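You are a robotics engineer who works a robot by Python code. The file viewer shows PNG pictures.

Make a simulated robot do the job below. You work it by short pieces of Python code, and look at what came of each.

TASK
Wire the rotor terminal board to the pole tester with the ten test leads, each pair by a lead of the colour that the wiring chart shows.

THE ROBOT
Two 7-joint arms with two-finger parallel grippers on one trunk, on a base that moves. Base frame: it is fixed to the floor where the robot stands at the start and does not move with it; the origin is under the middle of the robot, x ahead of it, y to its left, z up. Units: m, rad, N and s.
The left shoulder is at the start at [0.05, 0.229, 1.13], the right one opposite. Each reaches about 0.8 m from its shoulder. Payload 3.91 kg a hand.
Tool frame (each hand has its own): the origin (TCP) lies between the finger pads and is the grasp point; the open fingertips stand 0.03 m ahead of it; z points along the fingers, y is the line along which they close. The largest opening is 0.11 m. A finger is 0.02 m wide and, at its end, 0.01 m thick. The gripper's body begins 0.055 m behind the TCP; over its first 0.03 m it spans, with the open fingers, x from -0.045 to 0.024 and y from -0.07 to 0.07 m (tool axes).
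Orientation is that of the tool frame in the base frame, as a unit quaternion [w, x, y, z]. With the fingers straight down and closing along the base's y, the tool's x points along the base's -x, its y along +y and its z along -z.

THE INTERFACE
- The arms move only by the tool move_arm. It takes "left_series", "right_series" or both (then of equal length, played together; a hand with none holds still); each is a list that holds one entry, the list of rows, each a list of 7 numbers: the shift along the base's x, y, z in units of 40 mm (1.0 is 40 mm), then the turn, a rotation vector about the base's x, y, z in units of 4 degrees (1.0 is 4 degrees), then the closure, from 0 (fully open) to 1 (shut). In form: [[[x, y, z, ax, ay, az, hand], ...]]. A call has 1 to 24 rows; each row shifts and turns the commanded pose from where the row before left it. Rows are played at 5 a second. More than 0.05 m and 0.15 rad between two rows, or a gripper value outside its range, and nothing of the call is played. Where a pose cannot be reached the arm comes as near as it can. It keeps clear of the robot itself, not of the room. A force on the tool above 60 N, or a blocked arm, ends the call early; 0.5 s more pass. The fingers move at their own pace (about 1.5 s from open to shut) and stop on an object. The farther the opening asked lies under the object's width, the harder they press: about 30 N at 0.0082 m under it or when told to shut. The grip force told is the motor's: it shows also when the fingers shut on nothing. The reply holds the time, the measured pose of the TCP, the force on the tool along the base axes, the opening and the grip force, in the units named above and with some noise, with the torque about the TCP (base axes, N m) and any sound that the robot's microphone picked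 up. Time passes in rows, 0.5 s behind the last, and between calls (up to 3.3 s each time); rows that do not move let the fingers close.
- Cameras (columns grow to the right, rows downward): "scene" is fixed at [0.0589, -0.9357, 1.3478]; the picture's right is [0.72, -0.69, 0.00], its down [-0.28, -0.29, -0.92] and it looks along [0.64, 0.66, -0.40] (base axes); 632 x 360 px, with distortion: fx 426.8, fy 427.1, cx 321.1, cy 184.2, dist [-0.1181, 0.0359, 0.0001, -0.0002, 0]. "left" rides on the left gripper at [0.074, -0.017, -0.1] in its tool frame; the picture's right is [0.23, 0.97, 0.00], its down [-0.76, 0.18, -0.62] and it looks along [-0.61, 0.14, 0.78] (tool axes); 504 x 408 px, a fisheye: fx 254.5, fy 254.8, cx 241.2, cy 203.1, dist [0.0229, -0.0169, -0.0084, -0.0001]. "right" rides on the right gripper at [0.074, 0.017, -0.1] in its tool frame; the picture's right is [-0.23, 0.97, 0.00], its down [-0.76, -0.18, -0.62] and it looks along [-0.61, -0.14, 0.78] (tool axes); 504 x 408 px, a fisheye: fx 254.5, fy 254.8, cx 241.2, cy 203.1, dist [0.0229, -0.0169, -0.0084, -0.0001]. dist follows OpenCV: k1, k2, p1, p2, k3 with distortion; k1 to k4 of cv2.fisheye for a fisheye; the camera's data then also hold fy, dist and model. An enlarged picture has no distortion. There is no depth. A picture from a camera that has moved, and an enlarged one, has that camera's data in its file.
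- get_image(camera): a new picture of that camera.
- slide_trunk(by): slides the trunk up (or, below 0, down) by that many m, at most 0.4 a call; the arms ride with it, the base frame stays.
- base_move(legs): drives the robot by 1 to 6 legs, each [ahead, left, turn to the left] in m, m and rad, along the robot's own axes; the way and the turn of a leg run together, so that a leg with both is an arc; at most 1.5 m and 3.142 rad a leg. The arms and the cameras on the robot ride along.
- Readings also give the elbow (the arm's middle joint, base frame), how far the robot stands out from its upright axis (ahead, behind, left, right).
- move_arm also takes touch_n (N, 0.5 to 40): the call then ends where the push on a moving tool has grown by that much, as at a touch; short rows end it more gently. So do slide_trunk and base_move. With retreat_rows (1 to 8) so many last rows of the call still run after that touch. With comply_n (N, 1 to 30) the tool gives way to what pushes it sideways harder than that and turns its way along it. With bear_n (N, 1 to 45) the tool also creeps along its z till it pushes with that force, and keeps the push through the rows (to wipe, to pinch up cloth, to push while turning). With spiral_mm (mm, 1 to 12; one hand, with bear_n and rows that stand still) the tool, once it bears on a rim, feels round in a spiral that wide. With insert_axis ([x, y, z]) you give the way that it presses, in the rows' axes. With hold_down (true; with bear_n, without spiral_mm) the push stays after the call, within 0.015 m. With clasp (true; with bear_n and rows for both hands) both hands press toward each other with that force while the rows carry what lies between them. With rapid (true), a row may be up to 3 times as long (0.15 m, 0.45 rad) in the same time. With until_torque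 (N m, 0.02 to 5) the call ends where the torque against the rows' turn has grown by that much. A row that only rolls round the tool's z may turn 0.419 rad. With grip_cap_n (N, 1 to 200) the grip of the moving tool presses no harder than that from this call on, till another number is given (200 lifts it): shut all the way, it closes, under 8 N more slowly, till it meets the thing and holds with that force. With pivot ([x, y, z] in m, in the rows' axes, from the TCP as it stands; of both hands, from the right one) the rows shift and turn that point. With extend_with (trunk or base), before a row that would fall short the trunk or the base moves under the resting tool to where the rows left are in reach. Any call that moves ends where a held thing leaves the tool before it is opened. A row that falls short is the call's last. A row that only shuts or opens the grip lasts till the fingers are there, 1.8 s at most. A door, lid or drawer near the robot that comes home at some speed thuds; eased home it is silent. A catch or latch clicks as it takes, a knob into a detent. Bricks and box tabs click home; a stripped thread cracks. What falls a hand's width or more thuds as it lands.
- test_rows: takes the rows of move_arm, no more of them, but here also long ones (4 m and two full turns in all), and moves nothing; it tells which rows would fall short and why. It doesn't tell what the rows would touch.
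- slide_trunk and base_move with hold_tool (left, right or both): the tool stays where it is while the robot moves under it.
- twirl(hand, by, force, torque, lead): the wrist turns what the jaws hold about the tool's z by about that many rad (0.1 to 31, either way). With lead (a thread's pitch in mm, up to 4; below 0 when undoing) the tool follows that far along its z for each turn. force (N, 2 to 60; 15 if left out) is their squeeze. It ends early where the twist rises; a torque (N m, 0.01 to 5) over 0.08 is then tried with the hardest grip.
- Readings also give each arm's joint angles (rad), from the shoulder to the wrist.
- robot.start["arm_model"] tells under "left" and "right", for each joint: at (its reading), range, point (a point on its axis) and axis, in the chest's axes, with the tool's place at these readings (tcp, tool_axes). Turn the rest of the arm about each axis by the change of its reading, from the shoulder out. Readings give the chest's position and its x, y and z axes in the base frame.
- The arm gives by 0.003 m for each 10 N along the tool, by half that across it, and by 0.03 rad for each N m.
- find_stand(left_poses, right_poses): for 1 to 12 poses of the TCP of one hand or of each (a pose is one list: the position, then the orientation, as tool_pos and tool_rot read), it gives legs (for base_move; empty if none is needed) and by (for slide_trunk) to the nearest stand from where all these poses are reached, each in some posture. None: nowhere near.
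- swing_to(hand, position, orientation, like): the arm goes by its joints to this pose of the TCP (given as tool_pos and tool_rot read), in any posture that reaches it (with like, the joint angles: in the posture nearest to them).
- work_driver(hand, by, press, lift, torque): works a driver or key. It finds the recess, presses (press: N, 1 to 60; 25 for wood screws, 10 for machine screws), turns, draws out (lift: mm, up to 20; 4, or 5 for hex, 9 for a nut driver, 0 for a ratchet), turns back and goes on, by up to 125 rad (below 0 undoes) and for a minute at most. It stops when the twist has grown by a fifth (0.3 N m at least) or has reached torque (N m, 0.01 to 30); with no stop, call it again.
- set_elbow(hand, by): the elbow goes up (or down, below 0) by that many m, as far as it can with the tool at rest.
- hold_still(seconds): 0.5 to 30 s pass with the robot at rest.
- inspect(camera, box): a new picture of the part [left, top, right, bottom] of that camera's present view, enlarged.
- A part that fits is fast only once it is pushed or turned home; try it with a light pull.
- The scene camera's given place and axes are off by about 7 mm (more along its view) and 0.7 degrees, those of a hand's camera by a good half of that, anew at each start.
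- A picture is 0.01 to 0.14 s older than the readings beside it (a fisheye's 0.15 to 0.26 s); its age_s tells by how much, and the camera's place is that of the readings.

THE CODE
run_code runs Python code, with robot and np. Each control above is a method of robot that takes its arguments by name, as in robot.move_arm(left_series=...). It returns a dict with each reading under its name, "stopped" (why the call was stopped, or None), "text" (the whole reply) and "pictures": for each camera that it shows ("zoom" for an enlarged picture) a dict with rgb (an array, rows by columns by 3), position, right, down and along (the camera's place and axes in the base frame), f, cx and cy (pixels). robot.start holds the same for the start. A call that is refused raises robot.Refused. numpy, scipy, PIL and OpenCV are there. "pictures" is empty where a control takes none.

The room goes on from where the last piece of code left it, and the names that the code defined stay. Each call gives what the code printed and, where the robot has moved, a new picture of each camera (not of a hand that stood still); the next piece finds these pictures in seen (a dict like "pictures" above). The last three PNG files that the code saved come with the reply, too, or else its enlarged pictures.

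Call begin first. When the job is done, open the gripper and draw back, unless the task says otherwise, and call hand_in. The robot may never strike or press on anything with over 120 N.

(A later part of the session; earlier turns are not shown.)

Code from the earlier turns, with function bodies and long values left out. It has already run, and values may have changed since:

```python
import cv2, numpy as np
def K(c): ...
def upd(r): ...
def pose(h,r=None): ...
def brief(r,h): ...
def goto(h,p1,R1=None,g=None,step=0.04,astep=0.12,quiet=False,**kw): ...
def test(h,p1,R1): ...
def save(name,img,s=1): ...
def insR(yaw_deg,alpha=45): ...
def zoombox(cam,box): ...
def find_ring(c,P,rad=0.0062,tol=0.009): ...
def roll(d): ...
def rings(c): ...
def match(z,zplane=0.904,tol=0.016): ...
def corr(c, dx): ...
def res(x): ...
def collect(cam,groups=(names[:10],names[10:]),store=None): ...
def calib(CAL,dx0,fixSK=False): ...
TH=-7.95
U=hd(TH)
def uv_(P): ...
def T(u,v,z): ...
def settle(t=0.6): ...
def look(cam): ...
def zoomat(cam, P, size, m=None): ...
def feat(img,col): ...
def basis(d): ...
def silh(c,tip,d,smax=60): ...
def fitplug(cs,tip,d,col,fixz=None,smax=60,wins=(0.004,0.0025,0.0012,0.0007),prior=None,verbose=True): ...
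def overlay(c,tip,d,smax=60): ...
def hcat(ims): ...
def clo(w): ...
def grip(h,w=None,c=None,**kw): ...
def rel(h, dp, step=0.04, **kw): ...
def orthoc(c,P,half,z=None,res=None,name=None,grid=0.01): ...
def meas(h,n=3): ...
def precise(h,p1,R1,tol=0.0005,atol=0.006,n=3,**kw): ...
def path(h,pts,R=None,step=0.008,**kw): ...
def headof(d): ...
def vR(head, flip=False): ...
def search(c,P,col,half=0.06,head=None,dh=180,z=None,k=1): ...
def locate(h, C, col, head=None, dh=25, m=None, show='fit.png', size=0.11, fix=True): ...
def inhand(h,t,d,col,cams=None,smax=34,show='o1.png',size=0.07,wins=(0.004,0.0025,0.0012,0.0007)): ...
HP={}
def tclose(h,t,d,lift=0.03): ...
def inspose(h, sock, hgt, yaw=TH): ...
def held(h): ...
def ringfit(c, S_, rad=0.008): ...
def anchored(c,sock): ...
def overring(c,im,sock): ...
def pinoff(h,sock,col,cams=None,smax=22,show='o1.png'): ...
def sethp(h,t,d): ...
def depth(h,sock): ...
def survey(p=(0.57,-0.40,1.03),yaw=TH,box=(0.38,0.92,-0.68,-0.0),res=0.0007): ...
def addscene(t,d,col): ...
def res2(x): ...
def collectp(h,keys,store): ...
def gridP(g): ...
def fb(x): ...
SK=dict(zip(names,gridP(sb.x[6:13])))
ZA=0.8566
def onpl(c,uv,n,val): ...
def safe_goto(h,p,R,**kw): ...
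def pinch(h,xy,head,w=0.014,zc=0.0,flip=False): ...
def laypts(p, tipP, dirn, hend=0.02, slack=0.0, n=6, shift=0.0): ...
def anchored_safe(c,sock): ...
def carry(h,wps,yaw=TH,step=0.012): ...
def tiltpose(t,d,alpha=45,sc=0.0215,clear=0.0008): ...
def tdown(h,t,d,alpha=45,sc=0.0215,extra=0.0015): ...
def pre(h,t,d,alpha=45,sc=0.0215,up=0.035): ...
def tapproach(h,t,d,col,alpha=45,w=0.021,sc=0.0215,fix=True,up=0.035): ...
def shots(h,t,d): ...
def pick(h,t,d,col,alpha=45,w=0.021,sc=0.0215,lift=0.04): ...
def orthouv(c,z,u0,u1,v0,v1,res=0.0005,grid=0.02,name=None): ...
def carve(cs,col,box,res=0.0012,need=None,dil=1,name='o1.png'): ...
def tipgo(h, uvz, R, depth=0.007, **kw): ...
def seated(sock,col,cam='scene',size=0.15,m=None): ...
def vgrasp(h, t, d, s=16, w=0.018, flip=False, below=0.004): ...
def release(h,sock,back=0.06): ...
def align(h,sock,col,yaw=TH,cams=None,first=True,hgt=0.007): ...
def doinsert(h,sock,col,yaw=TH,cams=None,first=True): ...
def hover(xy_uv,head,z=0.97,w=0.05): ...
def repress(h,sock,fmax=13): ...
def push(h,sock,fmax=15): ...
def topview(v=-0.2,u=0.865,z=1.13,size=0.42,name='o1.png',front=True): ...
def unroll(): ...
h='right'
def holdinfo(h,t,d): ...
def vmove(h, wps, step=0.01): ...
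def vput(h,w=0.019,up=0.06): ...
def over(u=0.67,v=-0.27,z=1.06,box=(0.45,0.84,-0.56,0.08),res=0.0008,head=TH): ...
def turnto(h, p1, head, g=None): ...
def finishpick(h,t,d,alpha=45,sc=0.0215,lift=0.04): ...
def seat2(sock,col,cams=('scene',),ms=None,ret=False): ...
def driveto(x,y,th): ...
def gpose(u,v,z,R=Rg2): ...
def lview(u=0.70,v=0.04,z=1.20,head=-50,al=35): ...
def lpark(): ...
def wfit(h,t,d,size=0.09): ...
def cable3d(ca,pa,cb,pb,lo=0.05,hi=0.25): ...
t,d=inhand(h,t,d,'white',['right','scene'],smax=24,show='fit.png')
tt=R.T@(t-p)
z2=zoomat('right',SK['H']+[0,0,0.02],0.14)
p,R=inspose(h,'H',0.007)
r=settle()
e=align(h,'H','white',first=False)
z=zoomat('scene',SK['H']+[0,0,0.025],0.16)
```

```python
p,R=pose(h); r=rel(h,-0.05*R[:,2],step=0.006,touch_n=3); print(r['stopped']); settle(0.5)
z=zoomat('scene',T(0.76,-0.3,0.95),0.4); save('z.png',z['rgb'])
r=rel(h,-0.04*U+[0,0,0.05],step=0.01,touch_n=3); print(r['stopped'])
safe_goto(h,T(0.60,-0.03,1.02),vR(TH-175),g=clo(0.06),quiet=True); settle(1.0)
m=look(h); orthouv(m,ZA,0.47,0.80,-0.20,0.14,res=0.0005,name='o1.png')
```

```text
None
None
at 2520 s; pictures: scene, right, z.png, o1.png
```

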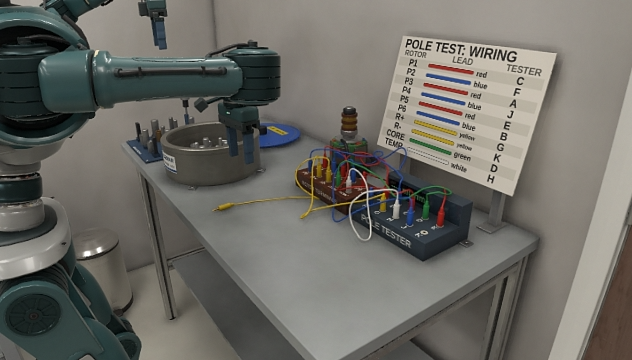

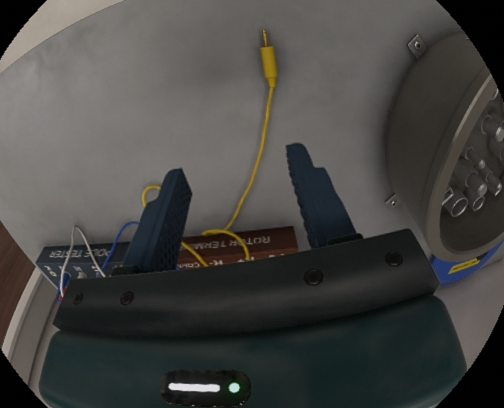

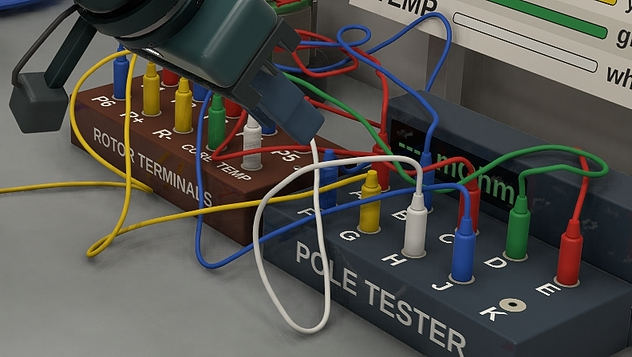

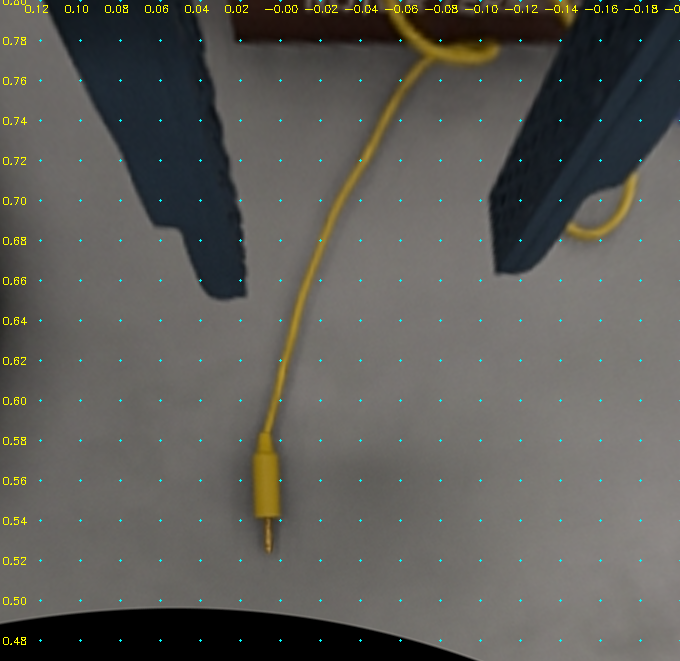

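```python
tY,dY=locate(h,T(0.557,0.007,0)[:2],'yellow',TH-179,dh=12,m=m,size=0.09,show=None); print(uv_(tY),headof(dY)-TH)
for al in (46,48,50,52):
    p,R=tiltpose(tY,dY,al); tx=test(h,p,R); print(al,tx[:60])
    if tx.startswith('every'): break
al+=1
t,d=tapproach(h,tY,dY,'yellow',alpha=al); assert np.linalg.norm(t-tY)<0.004
ok=finishpick(h,t,d,al)
if ok:
    rel(h,[0,0,0.03],step=0.01)
    carry(h,[(0.61,0.0,0.96),(0.625,-0.02,1.12),(0.65,-0.07,1.21)])
    z=zoomat('scene',T(0.72,-0.08,1.08),0.75); save('z.png',z['rgb'])
```

```text
score 1.28 fit tip [ 0.52   -0.0663  0.8566] d [-0.9946  0.1038 -0.0001] head 174.0 n [152] med err mm 0.19
[[0.5242 0.0063 0.8566]] 181.9903156849279
46 right hand would fall short: row 12 (row 12: the arm is stre
48 every row is in reach
[1.216, -0.168, -1.639, 0.569, 1.852, -1.822, 0.717]
score 1.28 fit tip [ 0.5186 -0.0676  0.8566] d [-0.9949  0.1007  0.0001] head 174.2 n [150] med err mm 0.13
precise 1 err mm [ 0.5  0.3 -1. ] deg 0.37
no touch dz mm 1.0 F [0.1, 0.2, -0.2]
right t 2531.9 pos [ 0.5695 -0.0736  0.8806] z [-0.65   0.069 -0.757] y [0.1   0.995 0.005] F [-1.6, 0.4, 1.1] w 0.0116 gf 30.4 stop None
right t 2534.4 pos [ 0.5712 -0.0726  0.919 ] z [-0.65   0.069 -0.757] y [0.1   0.995 0.005] F [0.7, 0.1, 0.4] w 0.0116 gf 29.7 stop None
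expected in tool [0.0232 0.     0.0516] [0.757  0.     0.6534]
right t 2545.1 pos [ 0.6103 -0.1567  1.2626] z [ 0.751 -0.104 -0.652] y [ 0.137  0.991 -0.001] F [-0.2, -0.7, -0.8] w 0.0116 gf 29.8 stop None
[1.984, 0.483, -1.552, 2.032, 1.133, -1.573, 1.536] [0.4031, -0.4275, 1.3693]
at 2545 s; pictures: scene, right, fit.png, o1.png, z.png
```

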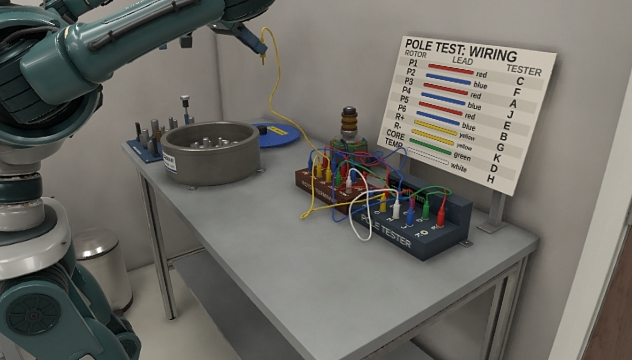

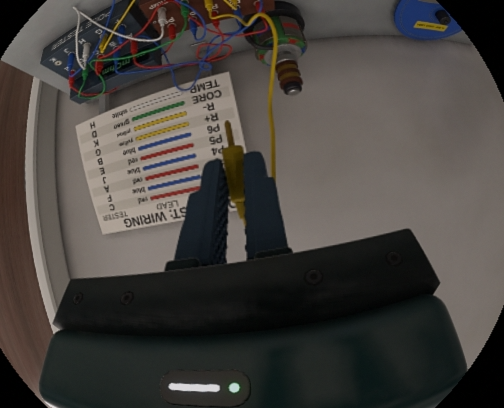

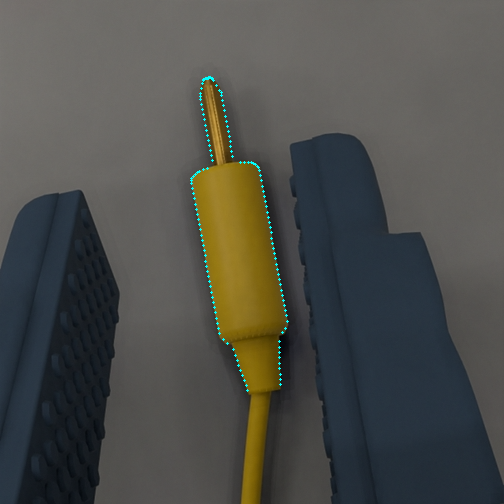

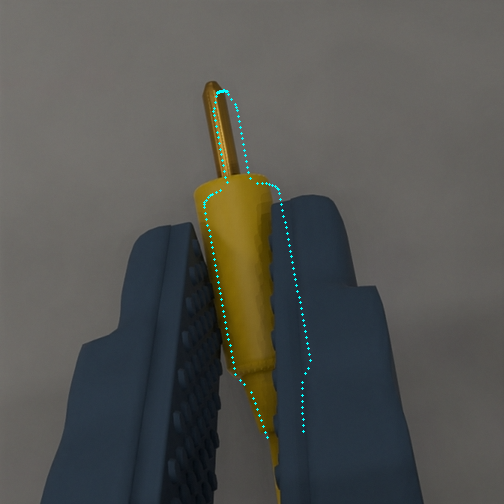

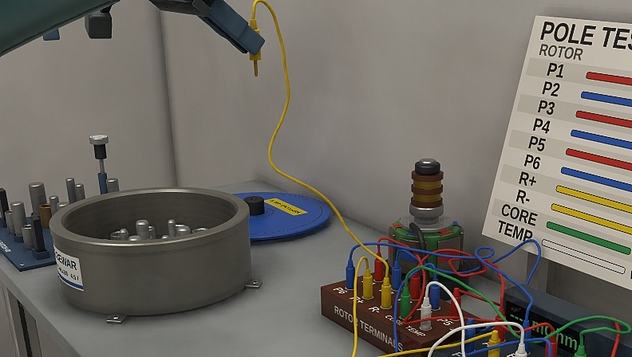

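```python
carry(h,[(0.67,-0.21,1.19),(0.705,-0.33,1.125),(0.745,-0.40,1.045)],step=0.01)
z=zoomat('scene',T(0.78,-0.25,1.0),0.55); save('o1.png',z['rgb'])
carry(h,[(0.785,-0.423,0.975),(0.812,-0.424,0.95),(0.816,-0.424,0.927)],step=0.006)
z=zoomat('scene',T(0.80,-0.26,0.94),0.5); save('z.png',z['rgb'])
```

```text
right t 2555.4 pos [ 0.6588 -0.4954  1.096 ] z [ 0.75  -0.113 -0.652] y [ 0.146  0.989 -0.003] F [-0.5, 0.4, -1.8] w 0.0116 gf 29.9 stop None
[1.611, 1.258, -1.74, 1.791, 0.951, -0.749, 0.831] [0.233, -0.5685, 1.2594]
right t 2562.6 pos [ 0.7267 -0.5292  0.9783] z [ 0.751 -0.107 -0.652] y [ 0.136  0.991 -0.005] F [-0.6, 0.9, -0.4] w 0.0116 gf 29.6 stop None
[1.395, 0.99, -1.798, 1.302, 0.955, -0.419, 0.782] [0.3063, -0.5388, 1.2171]
at 2563 s; pictures: scene, right, o1.png, z.png
```

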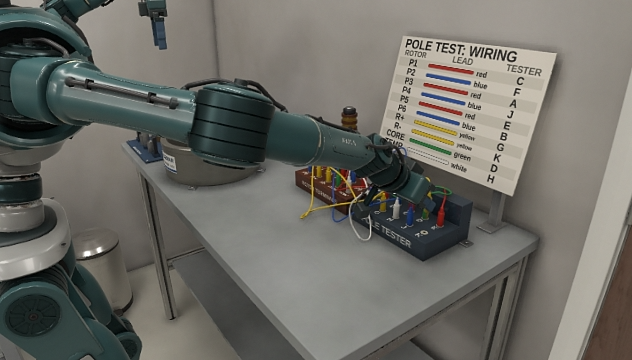

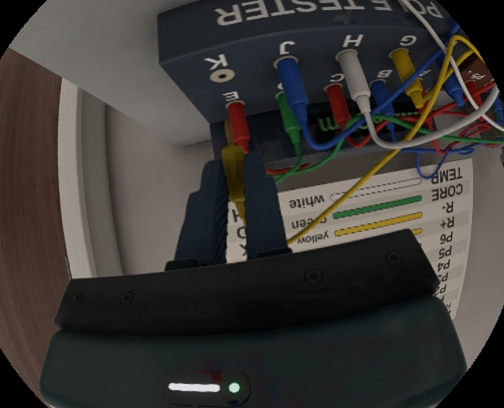

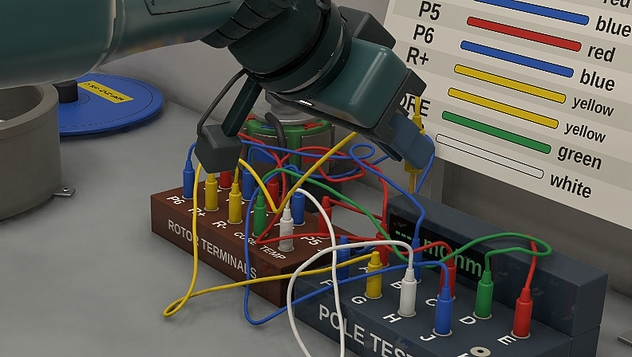

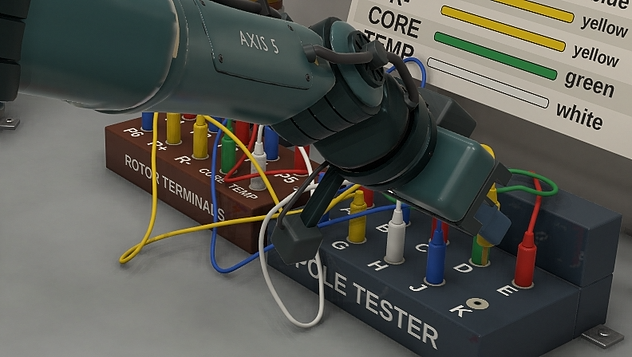

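```python
ok=doinsert(h,'K','yellow')
```

```text
fit tip [ 0.7483 -0.5354  0.9283] d [ 0.0014 -0.0075 -1.    ] head -79.6 n [80, 65] med err mm 0.16
in hand [ 0.0234 -0.0029  0.0495] [ 0.7566 -0.0018  0.6539] change mm [ 0.2 -2.9 -2.1]
pin-sock mm [0.76 1.2  7.56] lean [-0.1 -0.1] anch [[0.1, -0.4, 0.4], [0.0, -0.1, -0.1]]
pin-sock mm [-0.1   0.33  7.61] lean [-0.2 -0.1] anch [[0.1, -0.8, 0.8], [0.0, -0.1, -0.0]]
push -1.4/0 0.8/0 3.1/-1 5.4/2 9.5/2 10.7/3 12.8/5 13.6/7 17.1/9 18.9/7 18.9/12 18.9/13 18.9/15 F [-3.0, 0.5, 15.1]
unload 18.9/13 18.9/9 19.0/7 18.9/5 18.9/2 F [2.0, 1.7, 1.5]
K yellow fit tip [ 0.7492 -0.5322  0.8774] d [-0.0048  0.0109 -0.9999] head 113.6 n [99] med err mm 0.10
   depth mm 18.1
at 2596 s; pictures: scene, right, al.png, o1.png, z.png
```

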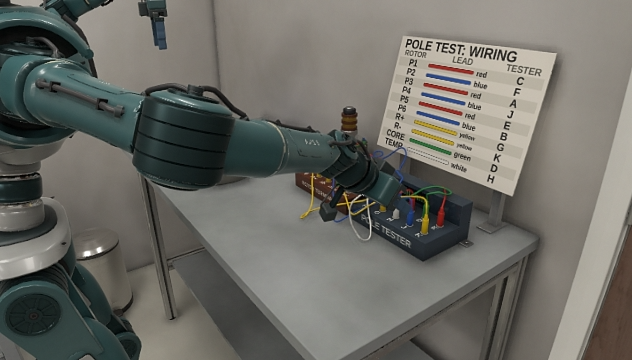

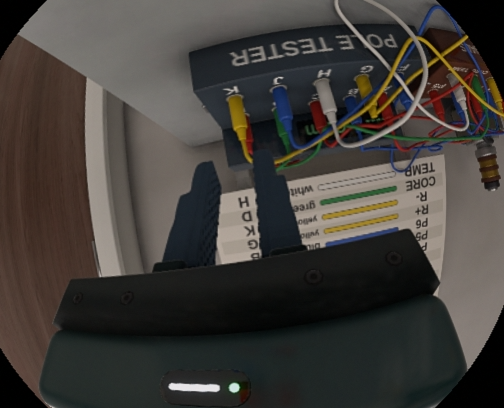

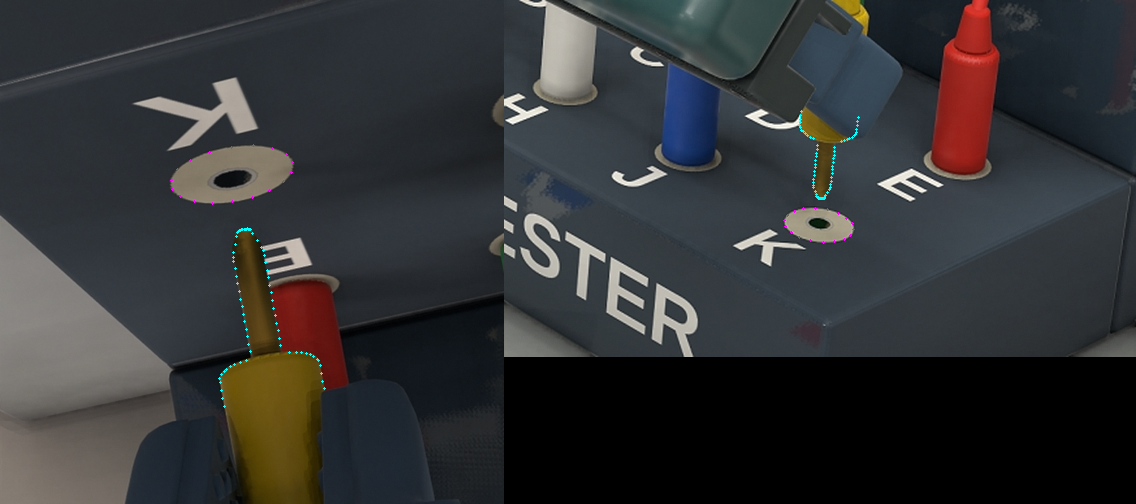

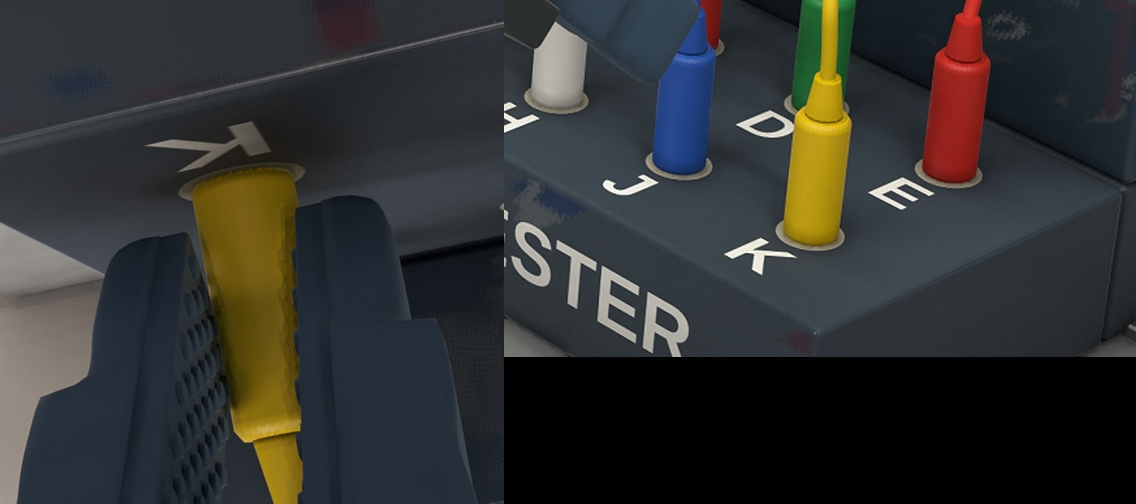

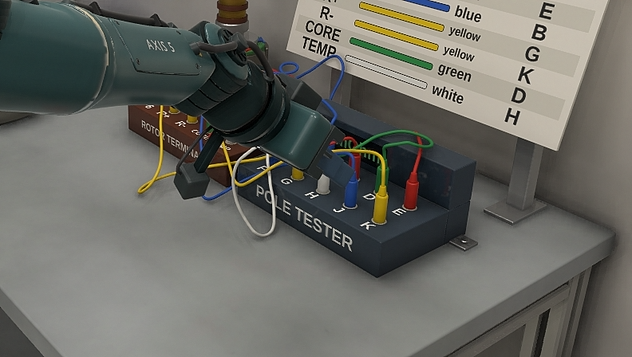

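```python
r=rel(h,-0.06*U+[0,0,0.06],step=0.008,touch_n=3); print(r['stopped'])
safe_goto(h,T(0.62,-0.40,1.20),vR(TH-180),g=0.0,quiet=True); r=upd(robot.hold_still(seconds=15))
PL={'P1':'red','C':'red','P2':'blue','F':'blue','P3':'red','A':'red','P4':'blue','J':'blue','P5':'red','E':'red','P6':'blue','B':'blue','R+':'yellow','G':'yellow','R-':'yellow','K':'yellow','CORE':'green','D':'green','TEMP':'white','H':'white'}
ms={'scene':look('scene')}
for s,c in PL.items(): seat2(s,c,ms=ms)
a=zoomat('scene',T(0.84,-0.09,0.92),0.27); b=zoomat('scene',T(0.84,-0.34,0.92),0.27); save('o1.png',hcat([a['rgb'],b['rgb']]))
save('z.png',zoombox('scene',[350,25,600,200])['rgb'])
```

```text
None
P1 red fit tip [ 0.8566 -0.1255  0.8775] d [ 0.0023  0.0001 -1.    ] head 1.7 n [84] med err mm 0.14
   depth mm 18.0
C red fit tip [ 0.8101 -0.4562  0.8779] d [-0.      0.0008 -1.    ] head 90.4 n [71] med err mm 0.07
   depth mm 17.6
P2 blue fit tip [ 0.8504 -0.1672  0.8777] d [-0.0015  0.0006 -1.    ] head 157.4 n [84] med err mm 0.04
   depth mm 17.8
F blue fit tip [ 0.7741 -0.3663  0.877 ] d [ 0.0018 -0.0278 -0.9996] head -86.4 n [67] med err mm 0.28
   depth mm 18.4
P3 red fit tip [ 0.8446 -0.2086  0.8775] d [-0.0009  0.0004 -1.    ] head 155.6 n [85] med err mm 0.17
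   depth mm 17.9
A red fit tip [ 0.8215 -0.3729  0.8772] d [-0.0134  0.002  -0.9999] head 171.6 n [64] med err mm 0.12
   depth mm 18.3
P4 blue fit tip [ 0.8388 -0.2502  0.8779] d [-0.0009 -0.0014 -1.    ] head -121.2 n [82] med err mm 0.10
   depth mm 17.6
J blue fit tip [ 0.7551 -0.4909  0.8776] d [ 0.0013 -0.0006 -1.    ] head -24.5 n [99] med err mm 0.09
   depth mm 17.9
P5 red fit tip [ 0.8332 -0.292   0.8776] d [-0.0003 -0.0042 -1.    ] head -94.7 n [75] med err mm 0.14
   depth mm 17.9
E red fit tip [ 0.7984 -0.5396  0.8779] d [-0.0024 -0.0015 -1.    ] head -148.1 n [99] med err mm 0.10
   depth mm 17.6
P6 blue fit tip [ 0.807  -0.1186  0.8776] d [ 0.0004  0.0032 -1.    ] head 82.8 n [80] med err mm 0.16
   depth mm 17.9
B blue fit tip [ 0.8158 -0.4146  0.8778] d [-0.015   0.0018 -0.9999] head 173.0 n [49] med err mm 0.19
   depth mm 17.7
R+ yellow fit tip [ 0.8009 -0.1601  0.8775] d [ 0.0015  0.0003 -1.    ] head 11.6 n [98] med err mm 0.13
   depth mm 17.9
G yellow fit tip [ 0.7666 -0.4077  0.8775] d [-0.0019  0.0016 -1.    ] head 140.0 n [83] med err mm 0.10
   depth mm 18.0
R- yellow fit tip [ 0.7949 -0.2019  0.8777] d [-0.0019 -0.0004 -1.    ] head -166.7 n [89] med err mm 0.09
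   depth mm 17.7
K yellow fit tip [ 0.7492 -0.5322  0.8775] d [-0.0027  0.012  -0.9999] head 102.4 n [99] med err mm 0.10
   depth mm 18.0
CORE green fit tip [ 0.7896 -0.2435  0.8776] d [ 0.002  -0.0011 -1.    ] head -28.7 n [80] med err mm 0.07
   depth mm 17.9
D green fit tip [ 0.8045 -0.4981  0.8779] d [-0.0037  0.0015 -1.    ] head 157.6 n [83] med err mm 0.17
   depth mm 17.6
TEMP white fit tip [ 0.7834 -0.2852  0.8763] d [-0.0039 -0.0032 -1.    ] head -140.7 n [87] med err mm 0.06
   depth mm 19.2
H white fit tip [ 0.7605 -0.4495  0.8761] d [-0.0151 -0.0046 -0.9999] head -163.0 n [90] med err mm 0.04
   depth mm 19.4
at 2617 s; pictures: scene, right, o1.png, z.png
```

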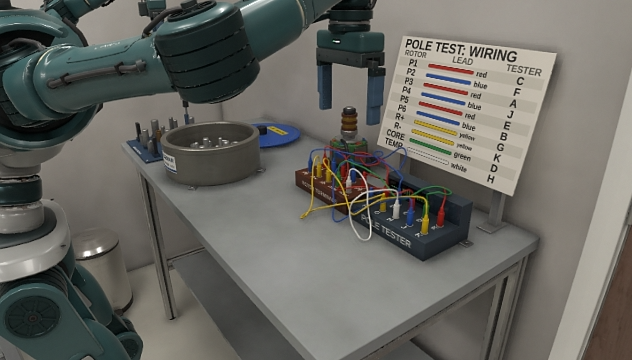

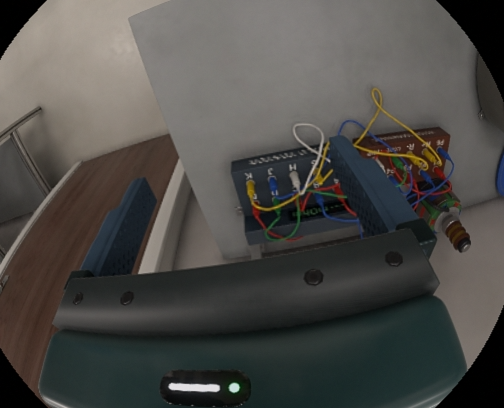

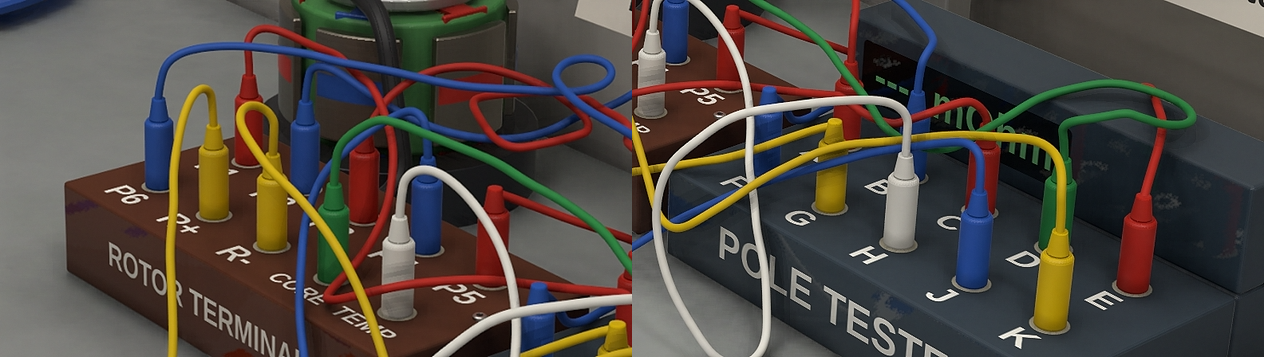

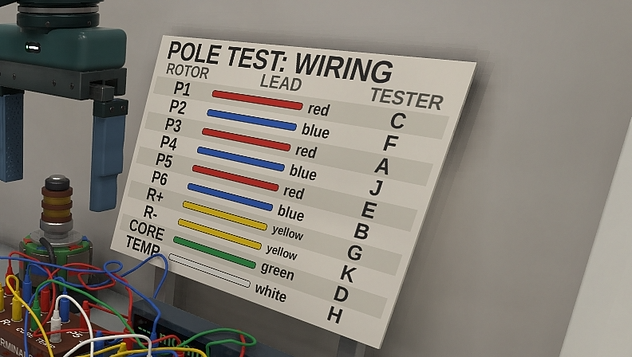

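```python
safe_goto(h,T(0.66,-0.215,1.08),insR(TH,35),g=0.0,quiet=True); settle(1.0)
z=zoomat(h,T(0.84,-0.215,0.91),0.56); save('z.png',np.rot90(z['rgb'],2))
r=safe_goto(h,T(0.52,-0.38,1.24),vR(TH-180),g=0.0,quiet=True); r=settle(2.0)
print(r['right_gripper_width'],r['left_gripper_width'],r['right_tool_pos'],r['left_tool_pos'])
save('o1.png',zoombox('scene',[110,80,330,205])['rgb'])
```

```text
0.11 0.11 [0.4603, -0.45, 1.2405] [0.5927, 0.2778, 1.2558]
at 2624 s; pictures: scene, right, z.png, o1.png
```

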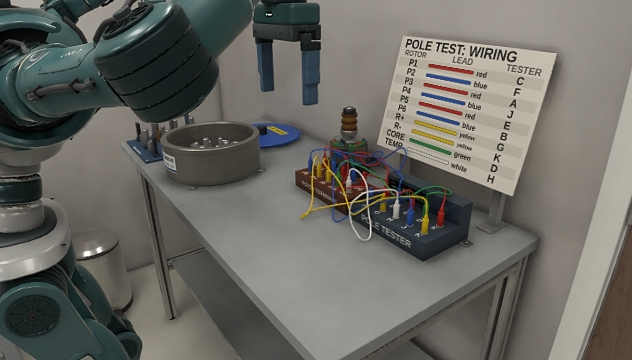

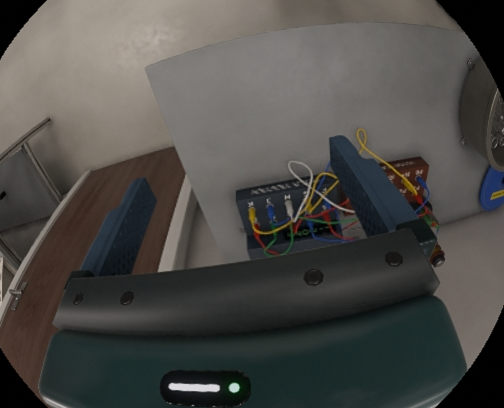

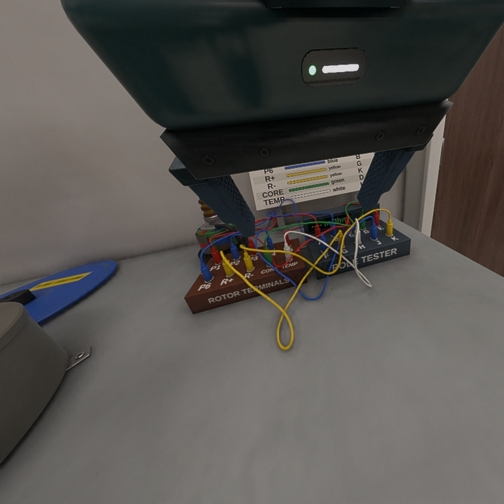

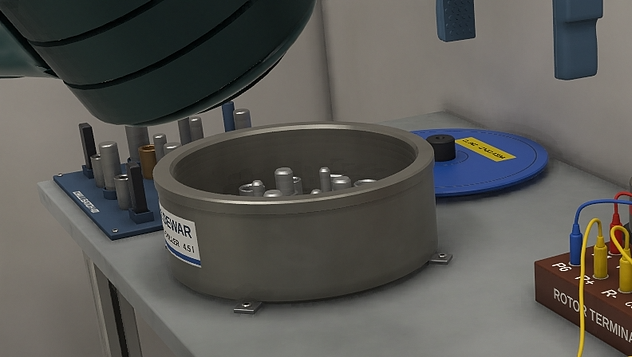

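Request:
hand_in()

```text
Handed in.
```

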